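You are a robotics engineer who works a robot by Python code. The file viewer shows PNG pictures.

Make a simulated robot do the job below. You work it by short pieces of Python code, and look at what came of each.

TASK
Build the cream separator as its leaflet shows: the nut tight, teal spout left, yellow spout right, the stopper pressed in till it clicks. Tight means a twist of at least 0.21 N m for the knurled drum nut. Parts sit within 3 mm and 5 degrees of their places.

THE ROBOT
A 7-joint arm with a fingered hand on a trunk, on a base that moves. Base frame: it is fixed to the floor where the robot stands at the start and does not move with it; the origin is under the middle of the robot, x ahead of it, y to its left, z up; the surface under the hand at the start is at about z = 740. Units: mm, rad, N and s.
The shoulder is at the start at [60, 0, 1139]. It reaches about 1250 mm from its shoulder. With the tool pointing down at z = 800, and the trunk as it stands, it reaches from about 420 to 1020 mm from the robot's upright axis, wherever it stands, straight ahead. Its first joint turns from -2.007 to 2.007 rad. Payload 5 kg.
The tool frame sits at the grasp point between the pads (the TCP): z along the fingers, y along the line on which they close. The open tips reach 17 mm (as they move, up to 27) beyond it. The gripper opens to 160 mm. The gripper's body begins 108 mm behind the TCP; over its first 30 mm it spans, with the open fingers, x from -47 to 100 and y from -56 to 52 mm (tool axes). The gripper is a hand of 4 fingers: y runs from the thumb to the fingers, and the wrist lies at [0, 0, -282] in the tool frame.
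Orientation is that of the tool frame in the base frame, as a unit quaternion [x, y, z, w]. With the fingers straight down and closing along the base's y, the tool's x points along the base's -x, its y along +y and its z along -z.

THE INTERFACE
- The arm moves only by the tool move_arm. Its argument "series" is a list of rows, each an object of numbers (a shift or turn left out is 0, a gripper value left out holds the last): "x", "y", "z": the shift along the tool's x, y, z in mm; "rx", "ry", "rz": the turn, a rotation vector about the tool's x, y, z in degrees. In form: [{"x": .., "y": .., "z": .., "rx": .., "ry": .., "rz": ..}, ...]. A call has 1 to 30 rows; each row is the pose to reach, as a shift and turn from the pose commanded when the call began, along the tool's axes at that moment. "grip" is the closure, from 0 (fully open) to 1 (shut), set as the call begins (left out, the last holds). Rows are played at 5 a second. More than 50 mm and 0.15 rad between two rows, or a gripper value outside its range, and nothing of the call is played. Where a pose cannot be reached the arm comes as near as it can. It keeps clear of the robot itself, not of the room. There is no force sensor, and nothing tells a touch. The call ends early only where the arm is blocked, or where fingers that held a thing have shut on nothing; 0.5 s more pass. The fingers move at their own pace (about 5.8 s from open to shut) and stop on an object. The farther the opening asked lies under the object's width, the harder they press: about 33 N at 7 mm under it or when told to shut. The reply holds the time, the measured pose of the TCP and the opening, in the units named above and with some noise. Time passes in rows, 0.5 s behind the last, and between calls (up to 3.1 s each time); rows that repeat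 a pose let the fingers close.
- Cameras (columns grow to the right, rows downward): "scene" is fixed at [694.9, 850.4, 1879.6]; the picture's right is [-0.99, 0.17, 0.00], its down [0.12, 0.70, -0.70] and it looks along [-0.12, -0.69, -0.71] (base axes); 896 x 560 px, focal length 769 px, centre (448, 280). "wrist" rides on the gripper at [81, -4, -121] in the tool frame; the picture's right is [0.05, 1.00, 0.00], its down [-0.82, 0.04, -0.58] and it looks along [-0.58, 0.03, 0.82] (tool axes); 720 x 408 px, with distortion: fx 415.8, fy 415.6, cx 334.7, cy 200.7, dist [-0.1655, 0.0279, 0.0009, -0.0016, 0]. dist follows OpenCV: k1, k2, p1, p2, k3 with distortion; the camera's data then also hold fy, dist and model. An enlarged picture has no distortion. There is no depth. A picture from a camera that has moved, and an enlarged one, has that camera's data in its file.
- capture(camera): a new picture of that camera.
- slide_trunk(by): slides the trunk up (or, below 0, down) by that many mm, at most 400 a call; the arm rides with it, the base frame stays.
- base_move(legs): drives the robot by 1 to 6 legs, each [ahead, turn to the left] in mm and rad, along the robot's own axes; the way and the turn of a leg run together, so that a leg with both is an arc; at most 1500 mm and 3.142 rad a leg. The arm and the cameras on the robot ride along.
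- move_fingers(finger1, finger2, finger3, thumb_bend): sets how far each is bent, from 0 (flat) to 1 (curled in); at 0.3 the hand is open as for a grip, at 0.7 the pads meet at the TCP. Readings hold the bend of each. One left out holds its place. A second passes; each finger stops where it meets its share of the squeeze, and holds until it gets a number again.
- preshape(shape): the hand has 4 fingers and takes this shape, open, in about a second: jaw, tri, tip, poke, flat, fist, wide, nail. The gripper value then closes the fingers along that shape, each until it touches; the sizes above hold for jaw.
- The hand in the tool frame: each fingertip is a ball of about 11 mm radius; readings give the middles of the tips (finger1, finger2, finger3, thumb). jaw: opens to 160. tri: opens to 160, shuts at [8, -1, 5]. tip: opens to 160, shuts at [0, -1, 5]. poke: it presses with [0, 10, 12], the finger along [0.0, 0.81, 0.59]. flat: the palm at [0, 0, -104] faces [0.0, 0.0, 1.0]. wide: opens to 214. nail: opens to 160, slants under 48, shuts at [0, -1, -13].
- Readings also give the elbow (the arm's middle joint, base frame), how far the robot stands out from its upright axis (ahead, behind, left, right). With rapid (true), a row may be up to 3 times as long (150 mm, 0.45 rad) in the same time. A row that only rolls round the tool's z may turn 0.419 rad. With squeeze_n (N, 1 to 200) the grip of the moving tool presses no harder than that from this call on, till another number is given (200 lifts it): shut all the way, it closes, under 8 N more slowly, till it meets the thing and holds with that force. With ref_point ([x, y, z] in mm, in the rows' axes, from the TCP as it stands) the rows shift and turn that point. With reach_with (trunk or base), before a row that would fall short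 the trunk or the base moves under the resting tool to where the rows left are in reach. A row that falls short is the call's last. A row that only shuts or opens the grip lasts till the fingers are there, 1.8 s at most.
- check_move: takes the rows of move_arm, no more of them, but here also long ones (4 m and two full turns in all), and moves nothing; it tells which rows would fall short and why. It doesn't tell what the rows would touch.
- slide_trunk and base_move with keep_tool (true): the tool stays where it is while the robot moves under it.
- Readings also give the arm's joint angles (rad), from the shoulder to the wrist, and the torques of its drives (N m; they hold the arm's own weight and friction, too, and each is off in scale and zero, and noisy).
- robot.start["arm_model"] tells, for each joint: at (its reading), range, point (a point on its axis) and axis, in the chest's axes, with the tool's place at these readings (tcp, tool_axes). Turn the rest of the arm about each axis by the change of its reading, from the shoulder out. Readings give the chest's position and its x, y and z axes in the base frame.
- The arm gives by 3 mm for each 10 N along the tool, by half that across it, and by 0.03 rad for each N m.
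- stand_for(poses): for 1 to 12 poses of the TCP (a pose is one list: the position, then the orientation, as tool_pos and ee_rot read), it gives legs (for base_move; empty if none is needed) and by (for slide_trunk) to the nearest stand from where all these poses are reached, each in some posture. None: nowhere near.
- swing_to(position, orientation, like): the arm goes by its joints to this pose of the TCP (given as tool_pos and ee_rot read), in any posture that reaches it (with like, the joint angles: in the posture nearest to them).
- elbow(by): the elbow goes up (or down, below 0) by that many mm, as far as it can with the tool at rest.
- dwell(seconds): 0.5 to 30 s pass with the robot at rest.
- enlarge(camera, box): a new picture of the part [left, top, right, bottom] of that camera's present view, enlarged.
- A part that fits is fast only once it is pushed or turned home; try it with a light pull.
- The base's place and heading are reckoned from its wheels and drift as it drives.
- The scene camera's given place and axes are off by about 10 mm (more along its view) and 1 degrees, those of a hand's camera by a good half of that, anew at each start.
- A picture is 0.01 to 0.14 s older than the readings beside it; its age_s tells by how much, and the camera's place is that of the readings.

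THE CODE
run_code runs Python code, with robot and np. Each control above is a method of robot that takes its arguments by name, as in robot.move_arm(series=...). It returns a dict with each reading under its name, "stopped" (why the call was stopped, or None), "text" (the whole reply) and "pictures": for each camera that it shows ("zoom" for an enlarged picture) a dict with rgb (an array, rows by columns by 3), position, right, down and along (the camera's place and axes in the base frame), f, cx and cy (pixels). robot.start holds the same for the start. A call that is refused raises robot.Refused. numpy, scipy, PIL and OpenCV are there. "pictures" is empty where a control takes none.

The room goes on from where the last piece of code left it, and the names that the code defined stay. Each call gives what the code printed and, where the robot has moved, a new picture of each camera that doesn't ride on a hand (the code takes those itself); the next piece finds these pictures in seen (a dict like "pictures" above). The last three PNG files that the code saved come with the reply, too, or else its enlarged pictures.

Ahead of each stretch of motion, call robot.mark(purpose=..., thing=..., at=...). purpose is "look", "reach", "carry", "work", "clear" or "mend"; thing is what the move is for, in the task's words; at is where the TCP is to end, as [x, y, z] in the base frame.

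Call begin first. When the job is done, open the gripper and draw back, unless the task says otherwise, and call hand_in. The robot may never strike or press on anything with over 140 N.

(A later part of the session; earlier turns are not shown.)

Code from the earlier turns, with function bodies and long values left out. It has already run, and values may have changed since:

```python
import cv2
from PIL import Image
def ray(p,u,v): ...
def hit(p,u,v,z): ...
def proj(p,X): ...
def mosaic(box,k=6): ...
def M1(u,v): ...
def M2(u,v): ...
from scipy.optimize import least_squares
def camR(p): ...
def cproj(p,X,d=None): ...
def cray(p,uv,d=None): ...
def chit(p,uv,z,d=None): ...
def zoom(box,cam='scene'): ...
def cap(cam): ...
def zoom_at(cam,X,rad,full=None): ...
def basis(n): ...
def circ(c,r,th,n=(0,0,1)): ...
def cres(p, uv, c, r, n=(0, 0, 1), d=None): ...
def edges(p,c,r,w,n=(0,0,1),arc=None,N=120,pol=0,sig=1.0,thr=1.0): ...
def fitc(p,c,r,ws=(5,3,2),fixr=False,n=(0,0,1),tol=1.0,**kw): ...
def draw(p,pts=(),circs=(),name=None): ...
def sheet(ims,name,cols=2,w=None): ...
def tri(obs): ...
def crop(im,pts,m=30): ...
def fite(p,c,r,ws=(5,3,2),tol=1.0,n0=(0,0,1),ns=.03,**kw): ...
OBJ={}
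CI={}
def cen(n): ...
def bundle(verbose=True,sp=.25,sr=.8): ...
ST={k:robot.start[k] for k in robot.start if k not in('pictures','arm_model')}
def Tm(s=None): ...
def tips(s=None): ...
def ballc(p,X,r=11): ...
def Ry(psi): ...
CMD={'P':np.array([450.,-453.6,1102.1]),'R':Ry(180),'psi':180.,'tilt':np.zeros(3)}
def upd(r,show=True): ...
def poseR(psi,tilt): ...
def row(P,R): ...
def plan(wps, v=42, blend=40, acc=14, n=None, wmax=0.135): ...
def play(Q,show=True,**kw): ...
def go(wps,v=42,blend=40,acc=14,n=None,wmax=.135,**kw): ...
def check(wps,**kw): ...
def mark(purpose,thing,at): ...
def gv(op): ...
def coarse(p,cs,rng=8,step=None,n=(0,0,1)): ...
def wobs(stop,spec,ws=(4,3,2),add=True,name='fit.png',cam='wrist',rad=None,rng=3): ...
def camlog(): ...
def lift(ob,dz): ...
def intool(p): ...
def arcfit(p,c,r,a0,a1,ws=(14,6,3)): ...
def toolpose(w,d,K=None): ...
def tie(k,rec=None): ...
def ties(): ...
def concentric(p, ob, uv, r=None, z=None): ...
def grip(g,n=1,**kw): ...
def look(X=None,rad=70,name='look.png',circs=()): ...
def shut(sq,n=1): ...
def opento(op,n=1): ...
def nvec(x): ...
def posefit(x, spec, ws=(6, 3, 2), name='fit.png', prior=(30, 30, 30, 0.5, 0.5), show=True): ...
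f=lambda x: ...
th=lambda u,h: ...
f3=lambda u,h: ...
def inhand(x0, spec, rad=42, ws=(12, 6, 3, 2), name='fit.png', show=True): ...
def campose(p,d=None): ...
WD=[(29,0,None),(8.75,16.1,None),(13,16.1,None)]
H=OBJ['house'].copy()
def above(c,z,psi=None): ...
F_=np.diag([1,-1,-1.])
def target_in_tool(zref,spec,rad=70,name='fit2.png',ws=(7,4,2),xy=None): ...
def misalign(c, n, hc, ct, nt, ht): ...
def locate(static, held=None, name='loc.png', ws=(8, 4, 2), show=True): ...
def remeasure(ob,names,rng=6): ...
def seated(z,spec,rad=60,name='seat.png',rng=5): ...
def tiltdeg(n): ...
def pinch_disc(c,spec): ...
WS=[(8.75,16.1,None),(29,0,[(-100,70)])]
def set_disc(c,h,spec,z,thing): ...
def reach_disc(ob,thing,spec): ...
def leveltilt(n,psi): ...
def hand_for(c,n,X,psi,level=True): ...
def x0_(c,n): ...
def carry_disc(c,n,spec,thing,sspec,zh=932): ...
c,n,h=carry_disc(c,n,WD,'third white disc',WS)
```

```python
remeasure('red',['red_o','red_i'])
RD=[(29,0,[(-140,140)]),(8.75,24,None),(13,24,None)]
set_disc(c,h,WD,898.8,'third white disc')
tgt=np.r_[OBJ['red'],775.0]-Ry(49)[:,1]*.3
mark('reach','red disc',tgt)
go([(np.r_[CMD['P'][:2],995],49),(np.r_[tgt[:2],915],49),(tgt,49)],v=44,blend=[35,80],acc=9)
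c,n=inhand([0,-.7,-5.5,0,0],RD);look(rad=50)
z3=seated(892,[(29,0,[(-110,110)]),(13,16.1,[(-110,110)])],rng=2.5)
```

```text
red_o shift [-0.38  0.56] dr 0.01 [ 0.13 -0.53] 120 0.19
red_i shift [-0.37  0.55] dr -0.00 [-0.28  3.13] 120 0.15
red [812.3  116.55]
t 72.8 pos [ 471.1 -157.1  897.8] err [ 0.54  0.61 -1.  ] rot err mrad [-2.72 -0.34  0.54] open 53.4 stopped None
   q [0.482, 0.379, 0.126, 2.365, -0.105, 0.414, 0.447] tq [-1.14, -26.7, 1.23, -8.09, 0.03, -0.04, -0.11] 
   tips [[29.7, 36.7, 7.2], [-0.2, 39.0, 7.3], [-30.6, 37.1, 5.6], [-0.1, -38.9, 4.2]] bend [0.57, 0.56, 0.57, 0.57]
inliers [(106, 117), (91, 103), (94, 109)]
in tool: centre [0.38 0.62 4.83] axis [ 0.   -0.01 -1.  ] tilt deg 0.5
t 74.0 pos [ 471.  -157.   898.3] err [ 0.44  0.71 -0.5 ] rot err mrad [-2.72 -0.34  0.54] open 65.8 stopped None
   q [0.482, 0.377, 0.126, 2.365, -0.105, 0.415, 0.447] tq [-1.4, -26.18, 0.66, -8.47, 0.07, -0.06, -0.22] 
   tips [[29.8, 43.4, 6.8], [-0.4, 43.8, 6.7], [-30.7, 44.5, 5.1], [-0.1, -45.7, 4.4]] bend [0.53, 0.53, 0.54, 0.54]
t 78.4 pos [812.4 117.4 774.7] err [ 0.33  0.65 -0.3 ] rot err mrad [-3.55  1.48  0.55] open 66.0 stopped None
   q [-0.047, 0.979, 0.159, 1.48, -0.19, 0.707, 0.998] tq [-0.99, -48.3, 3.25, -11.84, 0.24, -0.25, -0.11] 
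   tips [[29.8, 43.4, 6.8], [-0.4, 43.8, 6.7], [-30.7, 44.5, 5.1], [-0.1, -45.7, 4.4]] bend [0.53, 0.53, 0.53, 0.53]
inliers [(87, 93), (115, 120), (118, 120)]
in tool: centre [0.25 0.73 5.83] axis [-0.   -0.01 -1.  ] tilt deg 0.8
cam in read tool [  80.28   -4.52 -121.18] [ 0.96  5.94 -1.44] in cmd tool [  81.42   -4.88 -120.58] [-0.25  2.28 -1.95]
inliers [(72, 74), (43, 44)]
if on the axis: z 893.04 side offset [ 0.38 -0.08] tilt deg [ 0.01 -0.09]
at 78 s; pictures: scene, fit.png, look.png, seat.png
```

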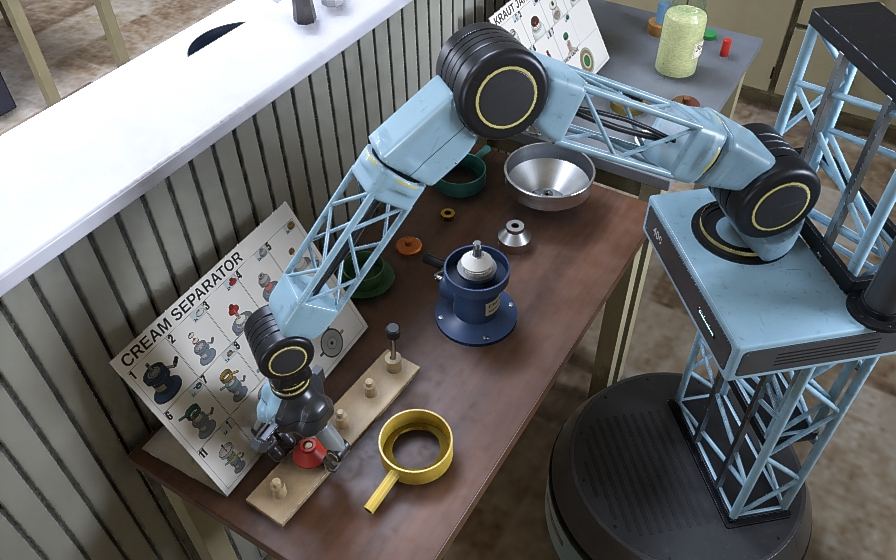

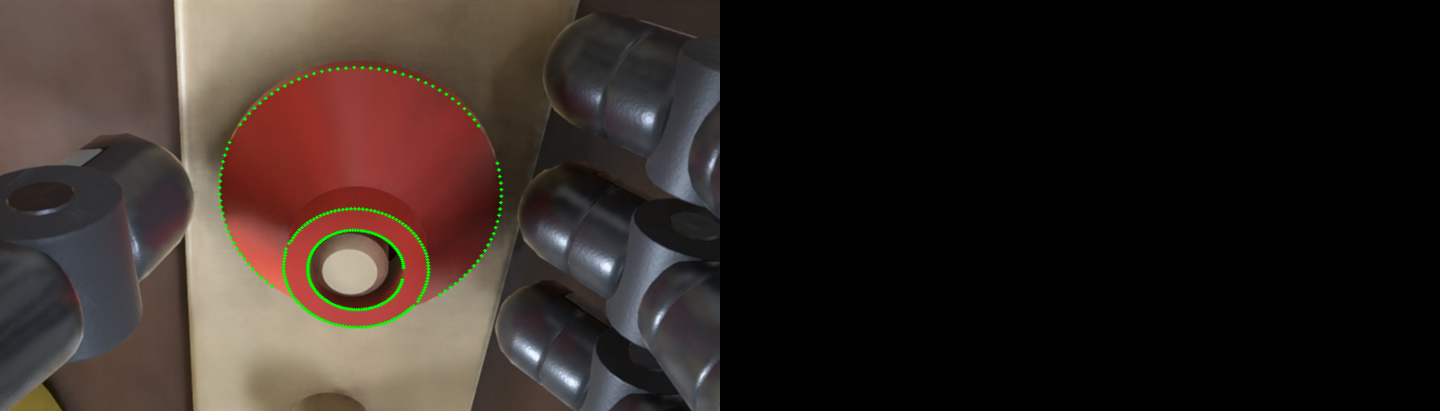

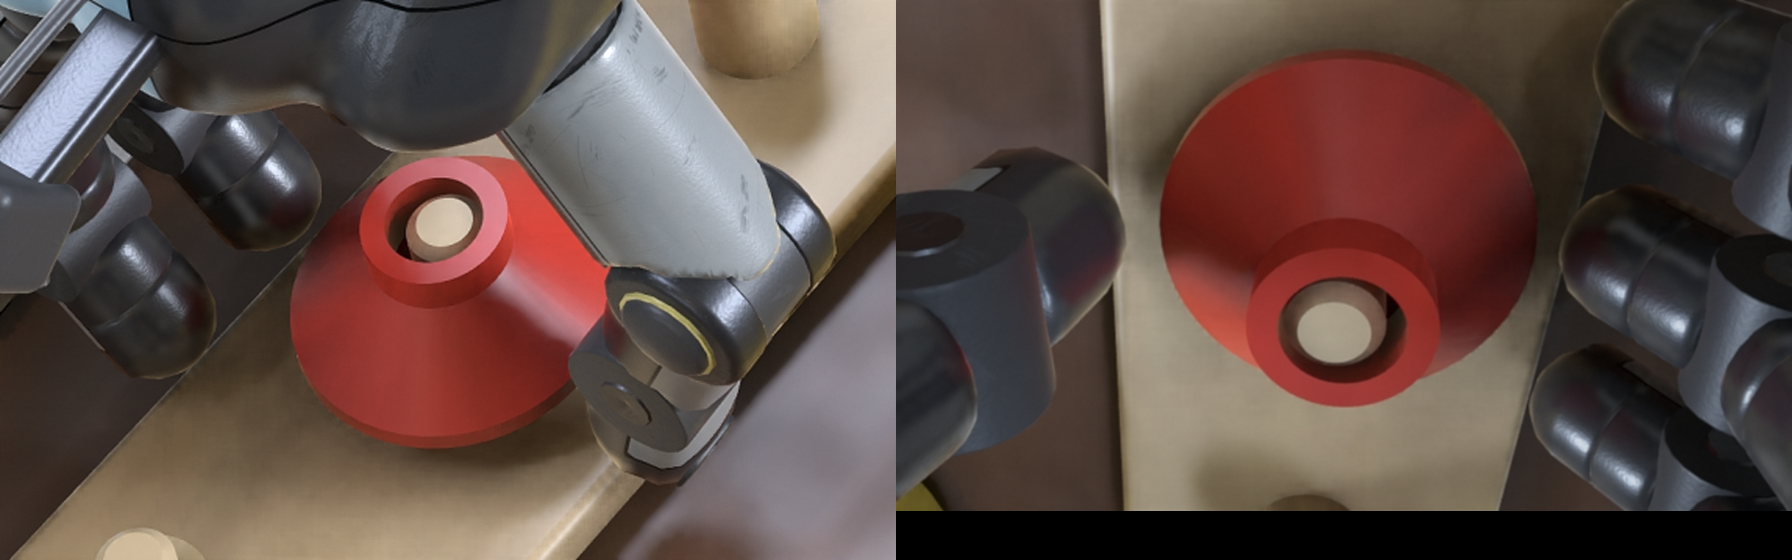

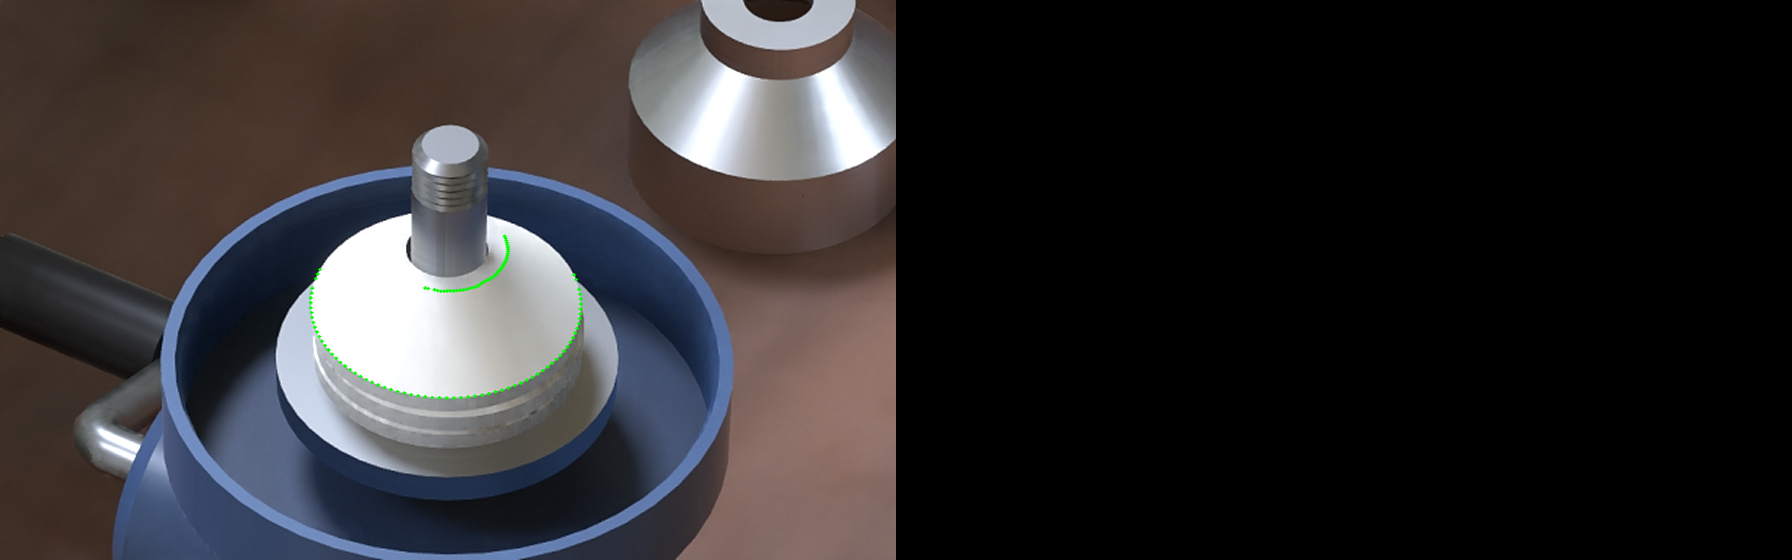

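```python
opento(54)
c,n=inhand([.3,-.7,-5.8,0,0],RD);assert tiltdeg(n)<3 and ST['opening']<56.5
c,n,h=carry_disc(c,np.array([0,0,-1.]),RD,'red disc',[(8.75,24,None),(13,24,None)])
```

```text
t 79.4 pos [812.6 117.6 774.3] err [ 0.53  0.85 -0.7 ] rot err mrad [-2.72 -0.34  0.54] open 54.8 stopped None
   q [-0.047, 0.979, 0.159, 1.48, -0.19, 0.705, 0.998] tq [-0.24, -46.33, 2.68, -11.59, 0.03, -0.07, -0.12] 
   tips [[29.8, 36.5, 6.6], [-0.5, 39.6, 7.0], [-30.6, 37.7, 6.0], [-0.8, -41.4, 4.5]] bend [0.56, 0.56, 0.56, 0.56]
inliers [(82, 89), (115, 120), (119, 120)]
in tool: centre [0.17 0.2  5.61] axis [-0.   -0.01 -1.  ] tilt deg 0.7
t 84.7 pos [ 470.1 -158.1  936.9] err [-0.5  -0.09 -0.71] rot err mrad [-2.49  5.46  3.18] open 54.4 stopped None
   q [0.503, 0.293, 0.15, 2.356, -0.093, 0.499, 0.436] tq [-1.49, -24.34, 0.83, -9.6, 0.04, -0.04, -0.16] 
   tips [[29.8, 36.5, 6.6], [0.2, 37.8, 5.9], [-30.6, 37.7, 6.0], [-0.3, -40.2, 3.6]] bend [0.57, 0.56, 0.56, 0.56]
inliers [(73, 83), (120, 120), (119, 120)]
in tool: centre [0.18 0.24 4.93] axis [-0.   -0.02 -1.  ] tilt deg 1.2
inliers [(60, 60), (120, 120), (120, 120), (120, 120), (115, 120)]
true-cmd [-0.18 -0.24 -0.3 ] [1.51 3.56 1.16] true-read [ 0.33 -0.15  0.41] true-camread [-0.56  0.92  1.95]
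hole [ 470.53 -158.14  944.37] off [-0.04 -0.02] axis [-0.01  0.01  1.  ]
at 85 s; pictures: scene, fit.png, loc.png
```

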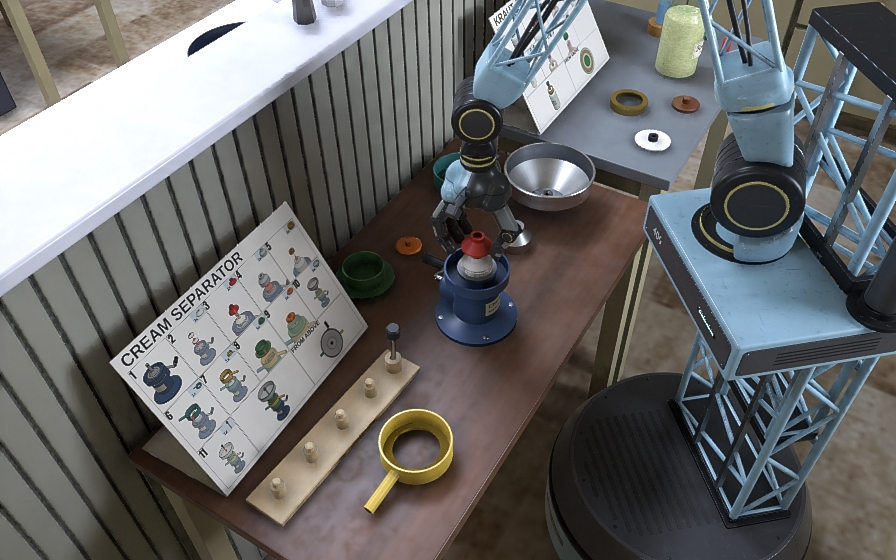

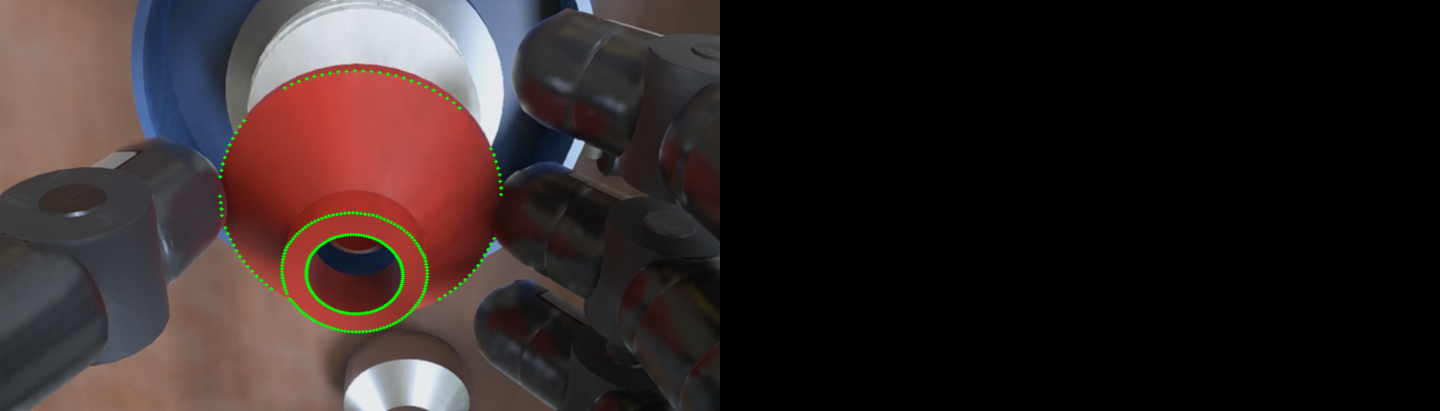

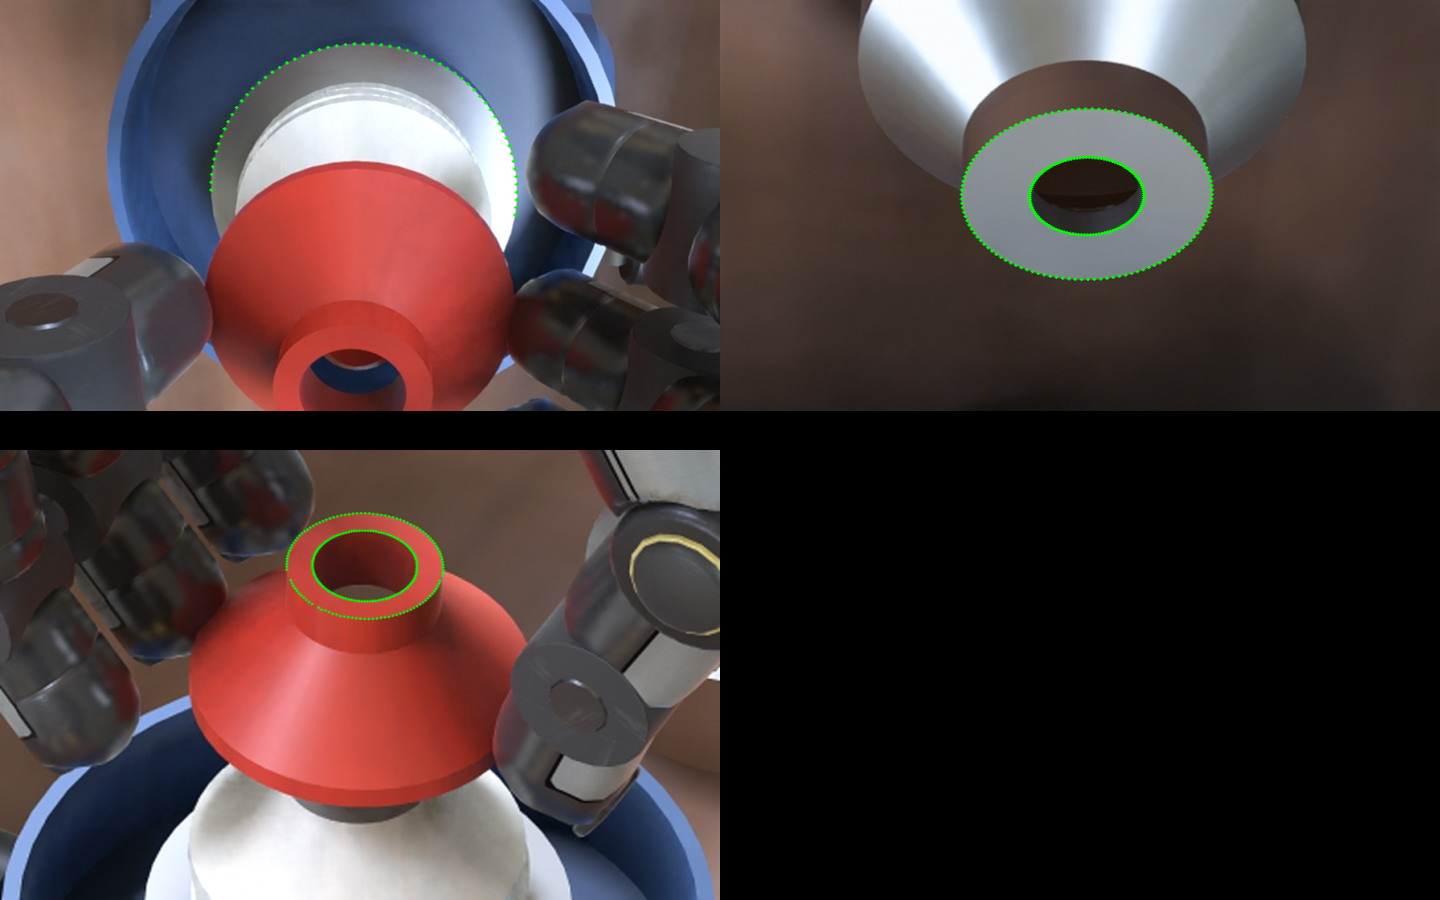

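```python
xy=CMD['P'][:2]+(H-h[:2])*.8+[-.2,.1]
go([(np.r_[xy,903.8],49)],v=6,acc=2,blend=1)
c2,n2=inhand(x0_(c,n),RD)
pb=zoom_at('scene',[235,-470,800],125);Image.fromarray(cv2.resize(pb['rgb'],None,fx=2,fy=2,interpolation=cv2.INTER_CUBIC)).save('b.png')
if np.linalg.norm(c2-c)<2.5 and tiltdeg(n2)<4:
    mark('clear','red disc',CMD['P']+[0,0,80]);opento(70)
a,b=look(rad=60)
```

```text
t 86.9 pos [ 470.2 -158.2  903.9] err [-0.23 -0.3   0.1 ] rot err mrad [-2.49  5.46  3.18] open 53.4 stopped None
   q [0.482, 0.363, 0.127, 2.368, -0.115, 0.419, 0.457] tq [-0.4, -25.6, 0.8, -8.05, 0.09, 0.04, -0.19] 
   tips [[29.8, 36.5, 6.6], [0.2, 37.8, 5.9], [-30.6, 37.7, 6.0], [-0.3, -40.2, 3.6]] bend [0.57, 0.56, 0.56, 0.57]
inliers [(47, 74), (89, 104), (80, 99)]
in tool: centre [2.06 0.85 4.14] axis [-0.05 -0.04 -1.  ] tilt deg 3.4
t 87.8 pos [ 470.3 -158.2  903.6] err [-0.13 -0.3  -0.2 ] rot err mrad [-2.49  5.46  3.18] open 70.2 stopped None
   q [0.482, 0.363, 0.127, 2.368, -0.115, 0.419, 0.457] tq [-0.3, -26.03, 1.98, -9.58, 0.1, -0.08, -0.07] 
   tips [[30.2, 45.3, 7.1], [0.6, 45.4, 5.4], [-30.4, 43.5, 5.8], [0.5, -48.0, 4.7]] bend [0.53, 0.52, 0.53, 0.52]
cam in read tool [  80.84   -3.7  -120.83] [1.77 5.93 1.8 ] in cmd tool [  81.17   -3.56 -120.2 ] [ 4.26  0.46 -1.37]
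at 88 s; pictures: scene, fit.png, b.png, look.png
```

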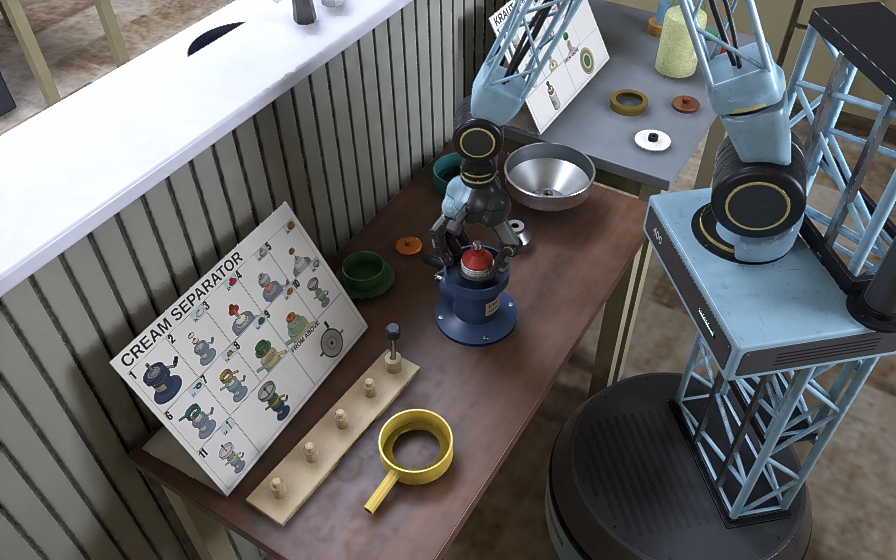

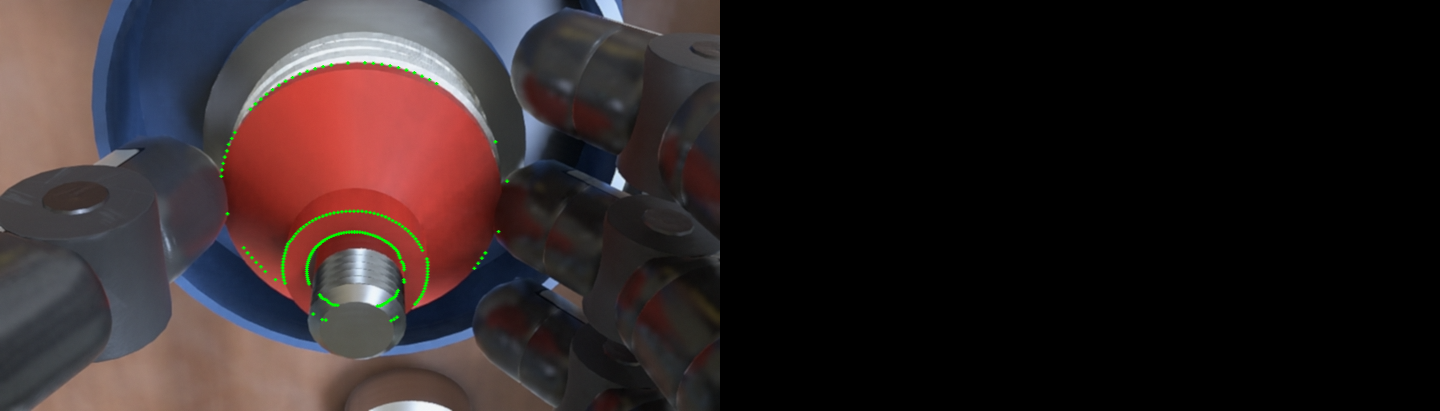

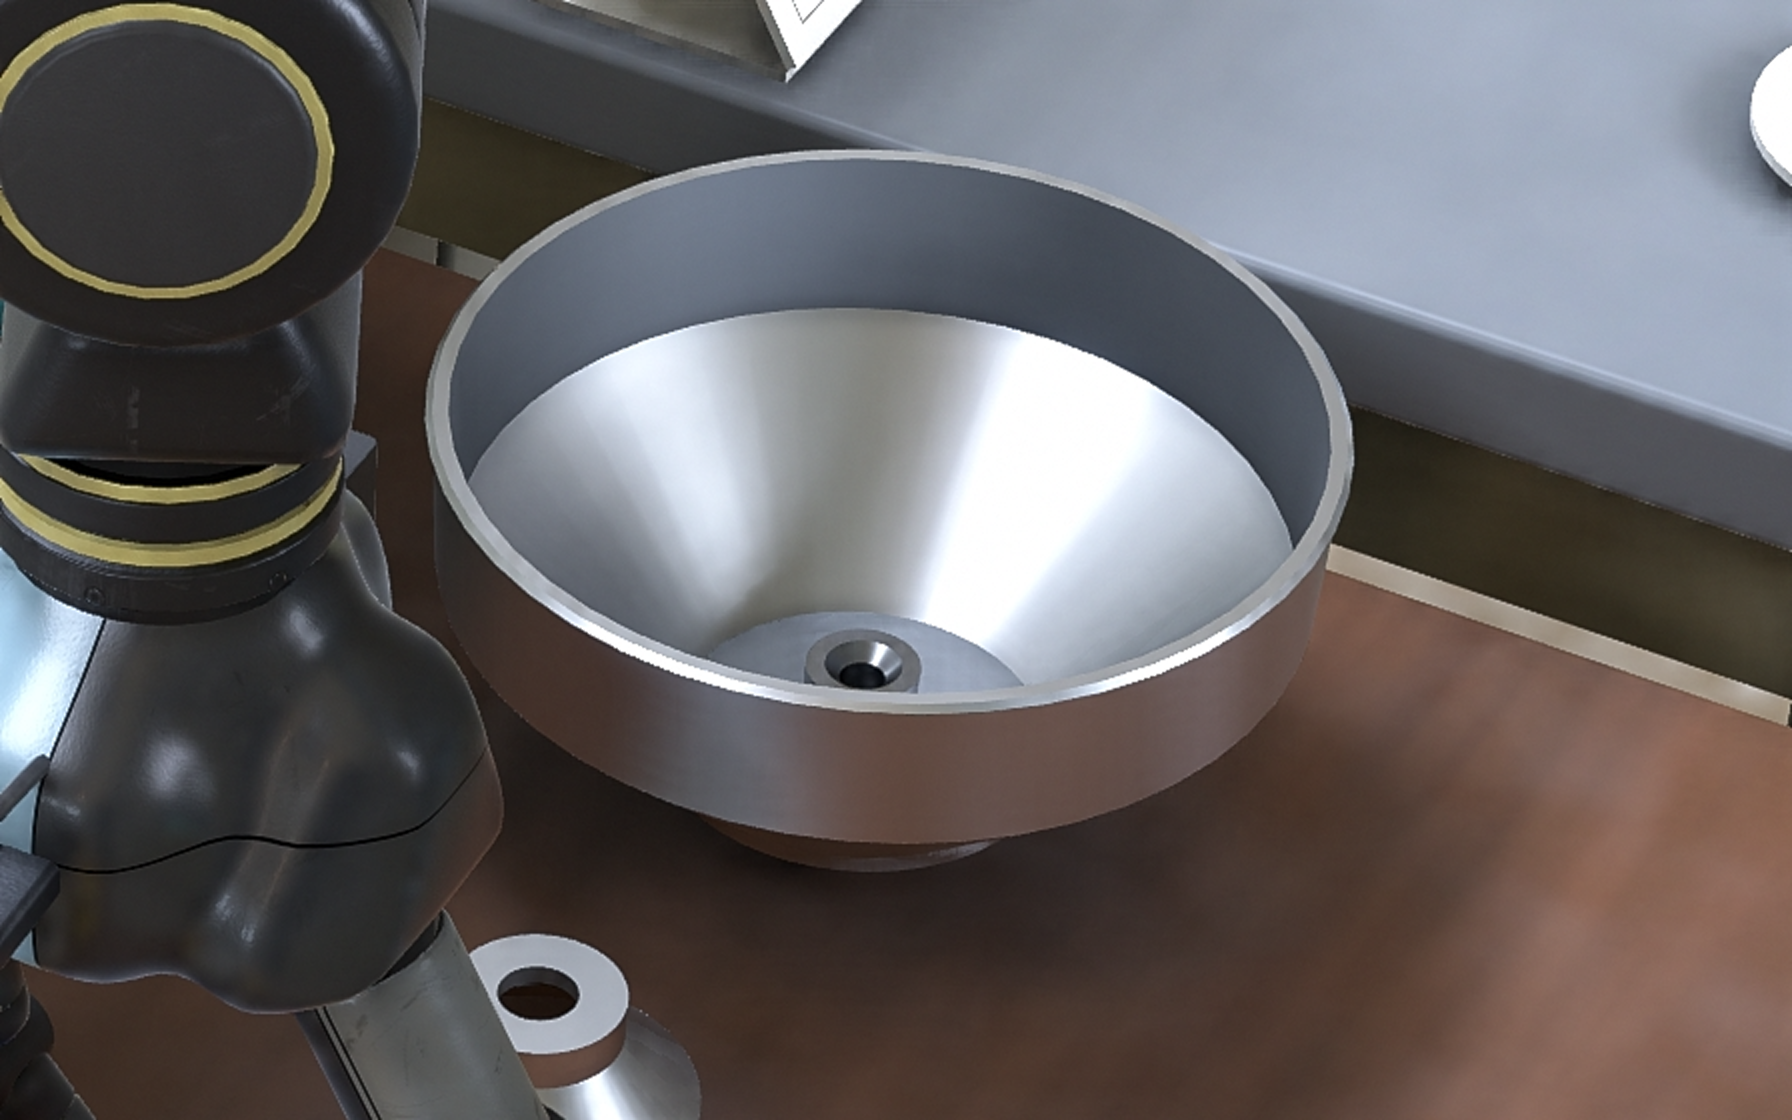

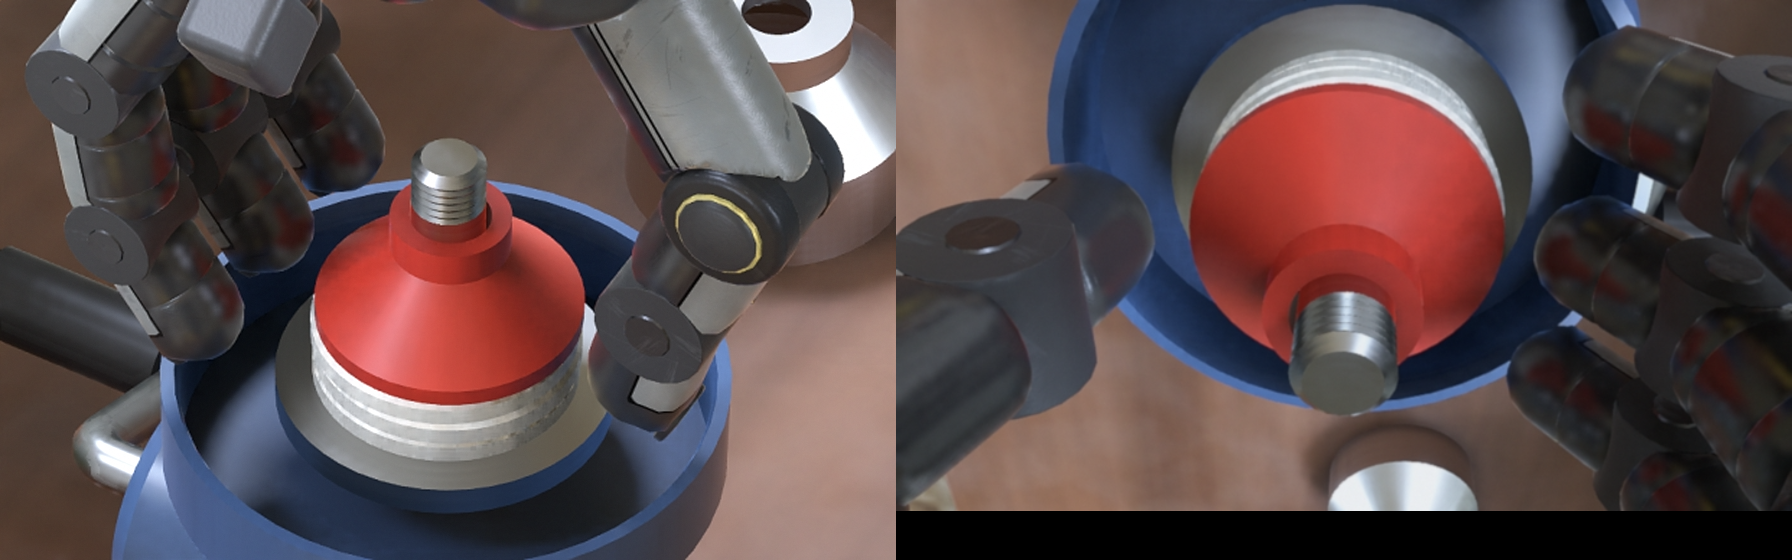

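```python
z4=seated(897.5,[(29,0,[(-100,80)]),(13,24,[(-110,110)])],rng=2)
uv=np.array([(449,412),(1330,445),(870,159),(900,699)])/2
for zz in (835,840,845):
    x=least_squares(lambda x:cres(pb,uv,[x[0],x[1],zz],x[2]),[235,-470,98]).x;OBJ['bowl']=x[:2]
    print(zz,x,'outer',concentric(pb,'bowl',(426/2,410/2),z=zz-2),'foot z',concentric(pb,'bowl',(435,436),r=40.3))
tgt=np.r_[OBJ['hood'],765.5]
check([(np.r_[CMD['P'][:2],990],49),(np.r_[tgt[:2],950],49),(tgt,49)])
```

```text
inliers [(54, 57), (70, 73)]
if on the axis: z 898.49 side offset [-0.54  0.12] tilt deg [ 0.24 -0.22]
835 [ 238.08 -476.22   96.85] outer 101.56219136986154 foot z (np.float64(738.5099718080996), np.float64(671.4734223210858))
840 [ 240.24 -469.9    96.39] outer 101.07916200124853 foot z (np.float64(744.1320455677733), np.float64(677.0879133294336))
845 [ 242.4  -463.59   95.93] outer 100.59613423528403 foot z (np.float64(749.7541008321241), np.float64(682.7024228393984))
14 rows
every row is in reach
fingertips at the last pose, as now bent (base frame): [[400.0, -357.0, 759.0], [381.0, -380.0, 760.0], [360.0, -402.0, 760.0], [310.0, -318.0, 762.0]]
at 88 s; pictures: scene, seat.png
```

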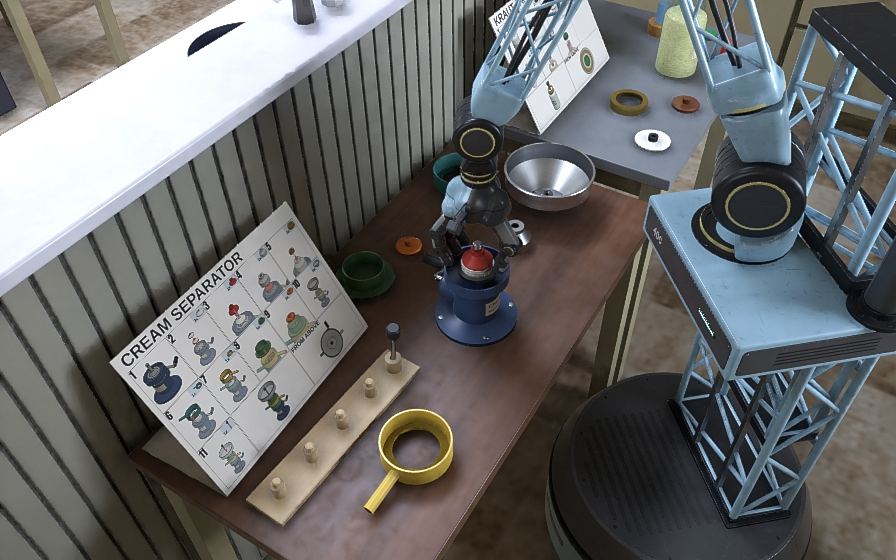

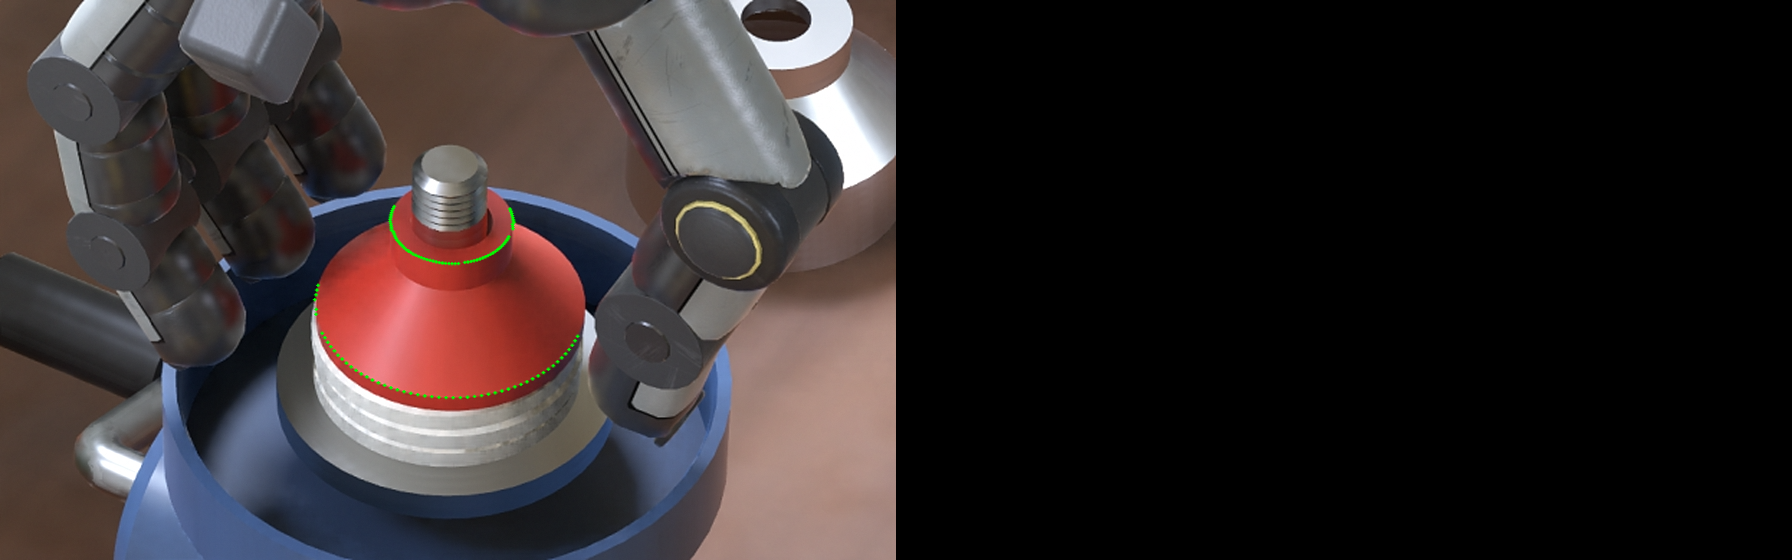

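```python
OBJ['bowl']=np.array([239.4,-472.4]);CI['bowl_i'].update(z=838.,r=96.6)
mark('reach','drum hood',tgt)
go([(np.r_[CMD['P'][:2],992],49),(np.r_[tgt[:2],955],49),(tgt,49)],v=38,blend=[30,70],acc=8,grip=gv(84),squeeze_n=14)
HD=[(19.02,0,None),(8.7,0,None),(36.03,-28,[(-75,75)])]
c,n=inhand([0,0,28.8,0,0],HD,rad=55);a,b=look(rad=60)
```

```text
t 91.7 pos [ 345.2 -348.5  765.9] err [-0.86  0.97  0.4 ] rot err mrad [-0.83  1.82  3.18] open 84.7 stopped None
   q [0.89, 0.682, 0.005, 2.328, -0.042, 0.131, -0.131] tq [-1.11, -32.33, 0.66, -3.63, 0.15, 0.42, -0.1] 
   tips [[30.0, 52.5, 7.7], [0.5, 53.7, 6.8], [-30.6, 52.4, 6.2], [0.0, -54.6, 3.6]] bend [0.49, 0.48, 0.49, 0.49]
inliers [(40, 66), (38, 60), (26, 33)]
in tool: centre [ -0.94   0.19 -27.94] axis [-0.03  0.01 -1.  ] tilt deg 2.0
cam in read tool [  80.18   -4.01 -121.64] [0.34 2.56 2.7 ] in cmd tool [  80.55   -5.44 -121.9 ] [ 1.17  0.74 -0.48]
at 92 s; pictures: scene, fit.png, look.png
```

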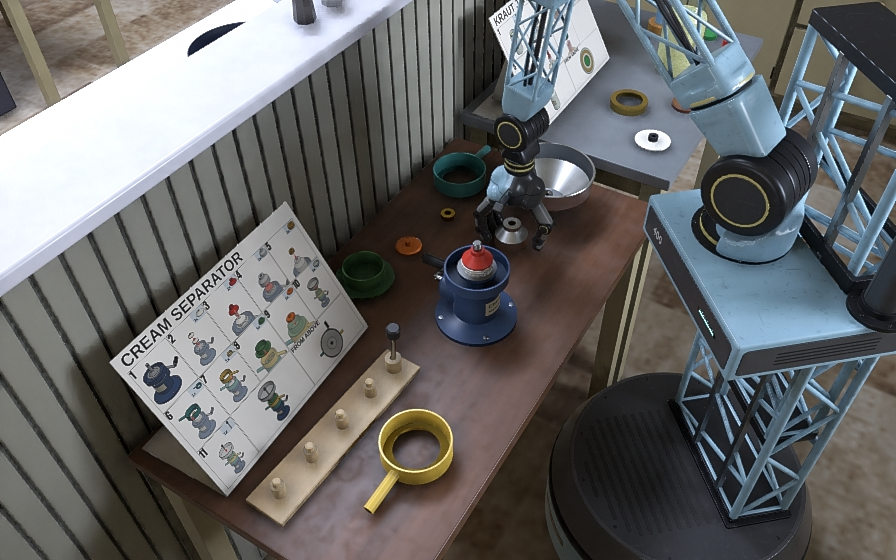

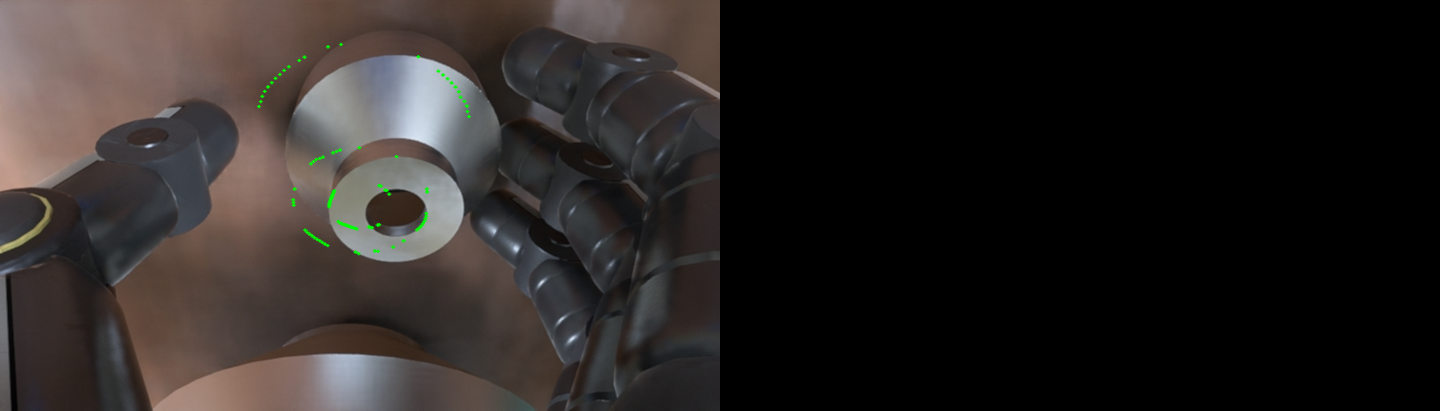

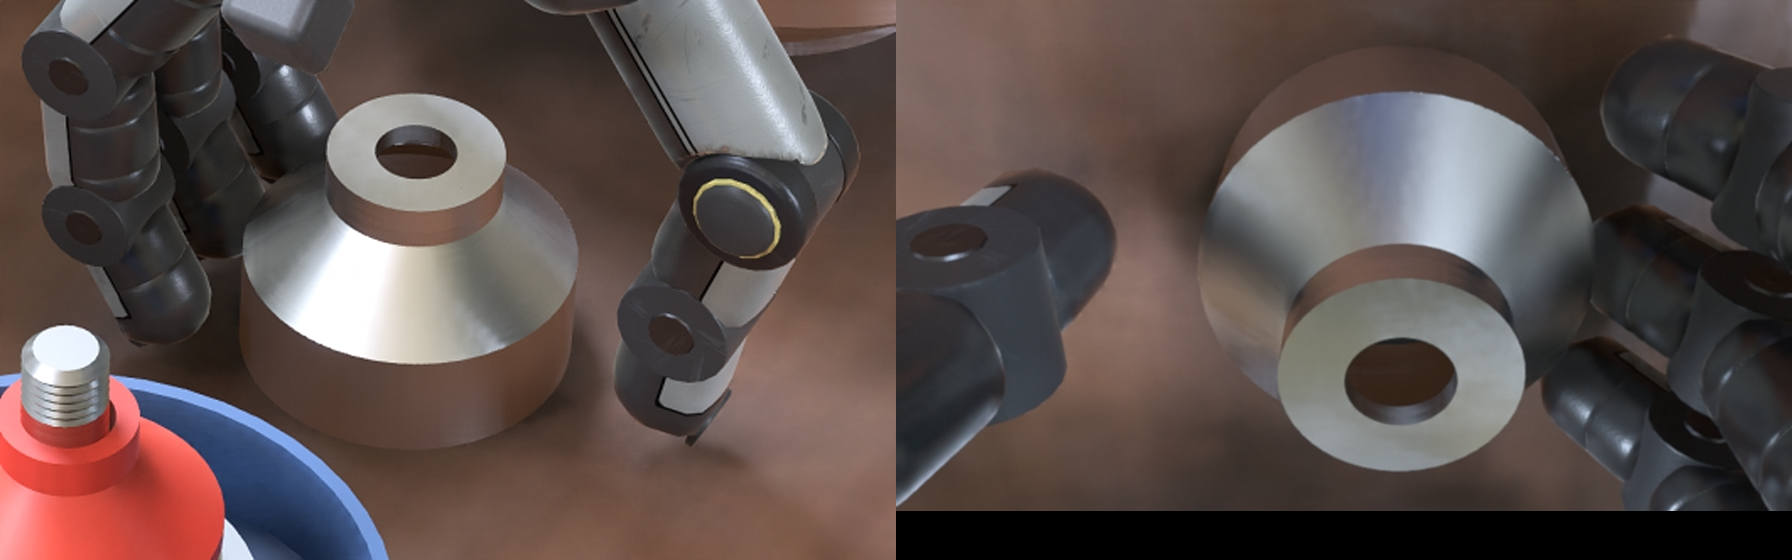

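```python
print(ST['text'])
remeasure('hood',['hood_o','hood_i'],12)
c,n=inhand([0,-8.5,28.8,0,0],HD,rad=55)
p=zoom_at('scene',[235,-470,800],125);print(np.abs(p['rgb'][:,560:690].astype(float)-pb['rgb'][:,560:690]).mean());draw(p,circs=[(cen('bowl_i'),96.6)],name='b.png');
```

```text
t: 91.7
tool_pos: [345.2, -348.5, 765.9]
ee_rot: [0.909, 0.416, -0.001, 0.0]
opening: 84.7
shape: jaw
bend: [0.49, 0.48, 0.49, 0.49]
fingertips: [[30.0, 52.5, 7.7], [0.5, 53.7, 6.8], [-30.6, 52.4, 6.2], [0.0, -54.6, 3.6]]
joint angles: [0.89, 0.682, 0.005, 2.328, -0.042, 0.131, -0.131]
joint torques: [-1.11, -32.33, 0.66, -3.63, 0.15, 0.42, -0.1]
elbow: [281.0, -268.1, 1499.0]
joints allow a turn about the tool's z of: [4.363, -4.014]
trunk travel left (down, up): [-494.0, 496.0]
robot x, y, heading: [-0.3, 3.4, -0.0]
stands out: [440.0, 310.0, 350.0, 440.0]
chest position: [0.2, -0.3, 1138.7]
chest axes: [[1.0, 0.0, 0.0], [0.0, 1.0, 0.0001], [0.0, -0.0001, 1.0]]
hood_o shift [ 4.91 -9.29] dr -0.02 [-1.82  2.12] 120 0.16
hood_i shift [ 4.92 -9.27] dr 0.03 [-2.57  1.94] 120 0.14
hood [ 350.97 -358.75]
inliers [(120, 120), (120, 120), (50, 50)]
in tool: centre [ -3.29   9.56 -28.33] axis [-0. -0. -1.] tilt deg 0.2
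2.785201465201465
at 92 s; pictures: y.png, fit.png, b.png
```

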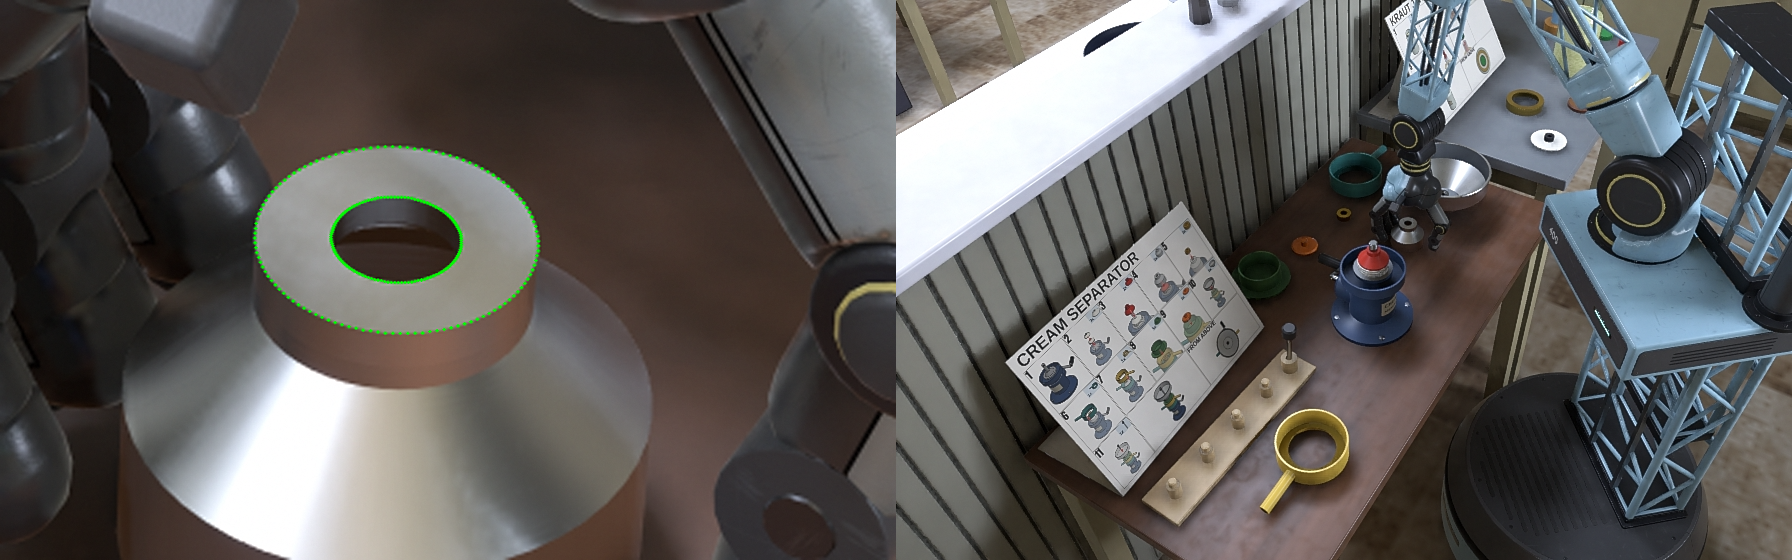

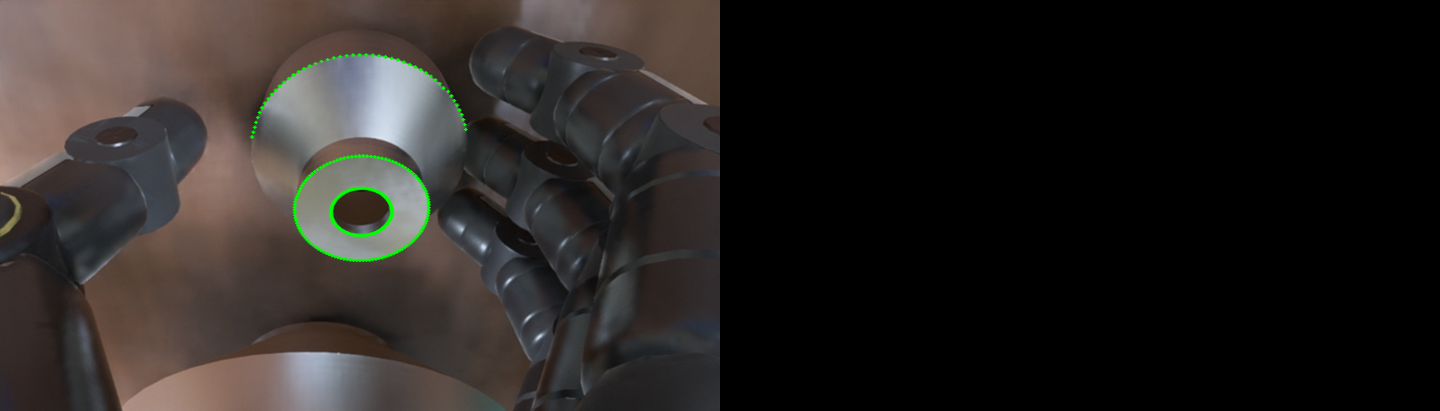

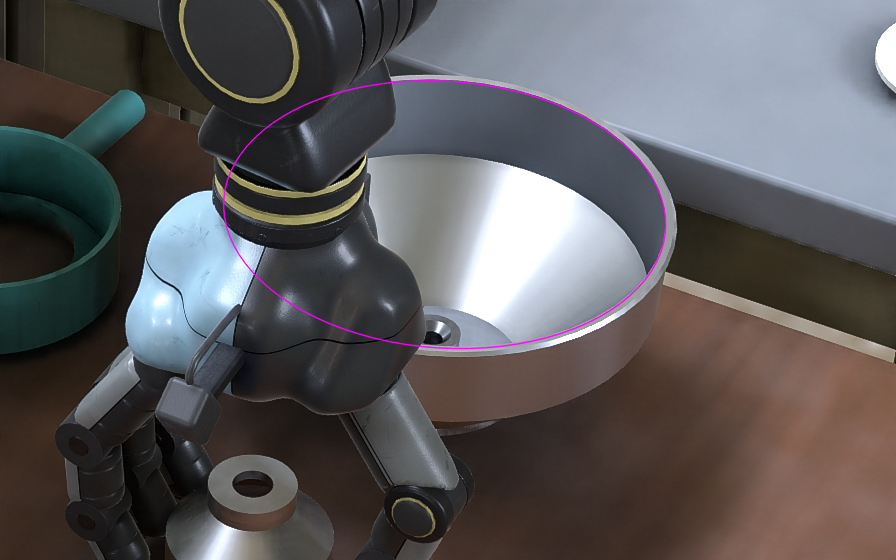

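```python
d=CMD['R']@np.r_[c[0],c[1],0]
mark('reach','drum hood',CMD['P']+d)
go([(CMD['P']+d,49)],v=4,acc=3)
shut(14,2)
c,n=inhand([0,0,28.4,0,0],HD,rad=55);a,b=look(rad=60)
```

```text
t 92.9 pos [ 351.6 -358.4  765.7] err [ 0.49 -0.18  0.2 ] rot err mrad [-0.83  1.82  3.18] open 84.0 stopped None
   q [0.894, 0.689, 0.007, 2.304, -0.042, 0.148, -0.133] tq [0.47, -32.02, 0.65, -5.76, 0.0, -0.17, -0.13] 
   tips [[30.0, 52.5, 7.7], [-0.3, 51.9, 6.0], [-30.6, 52.4, 6.2], [0.0, -54.6, 3.6]] bend [0.49, 0.49, 0.49, 0.49]
t 95.4 pos [ 351.4 -358.3  765.5] err [ 0.29 -0.08  0.  ] rot err mrad [-0.83  1.82  3.18] open 58.1 stopped None
   q [0.894, 0.689, 0.007, 2.304, -0.042, 0.148, -0.133] tq [-0.22, -33.52, 0.82, -4.9, 0.06, -0.03, 0.0] 
   tips [[30.0, 30.6, 6.4], [-0.5, 43.3, 5.2], [-29.9, 31.4, 5.7], [0.0, -45.5, 4.3]] bend [0.6, 0.54, 0.6, 0.53]
inliers [(120, 120), (120, 120), (46, 49)]
in tool: centre [  0.33  -0.89 -29.27] axis [-0. -0. -1.] tilt deg 0.1
cam in read tool [  81.48   -5.26 -120.04] [-0.72  3.82 -1.39] in cmd tool [  81.81   -5.15 -119.9 ] [ 0.12  2.   -4.57]
at 95 s; pictures: scene, fit.png, look.png
```

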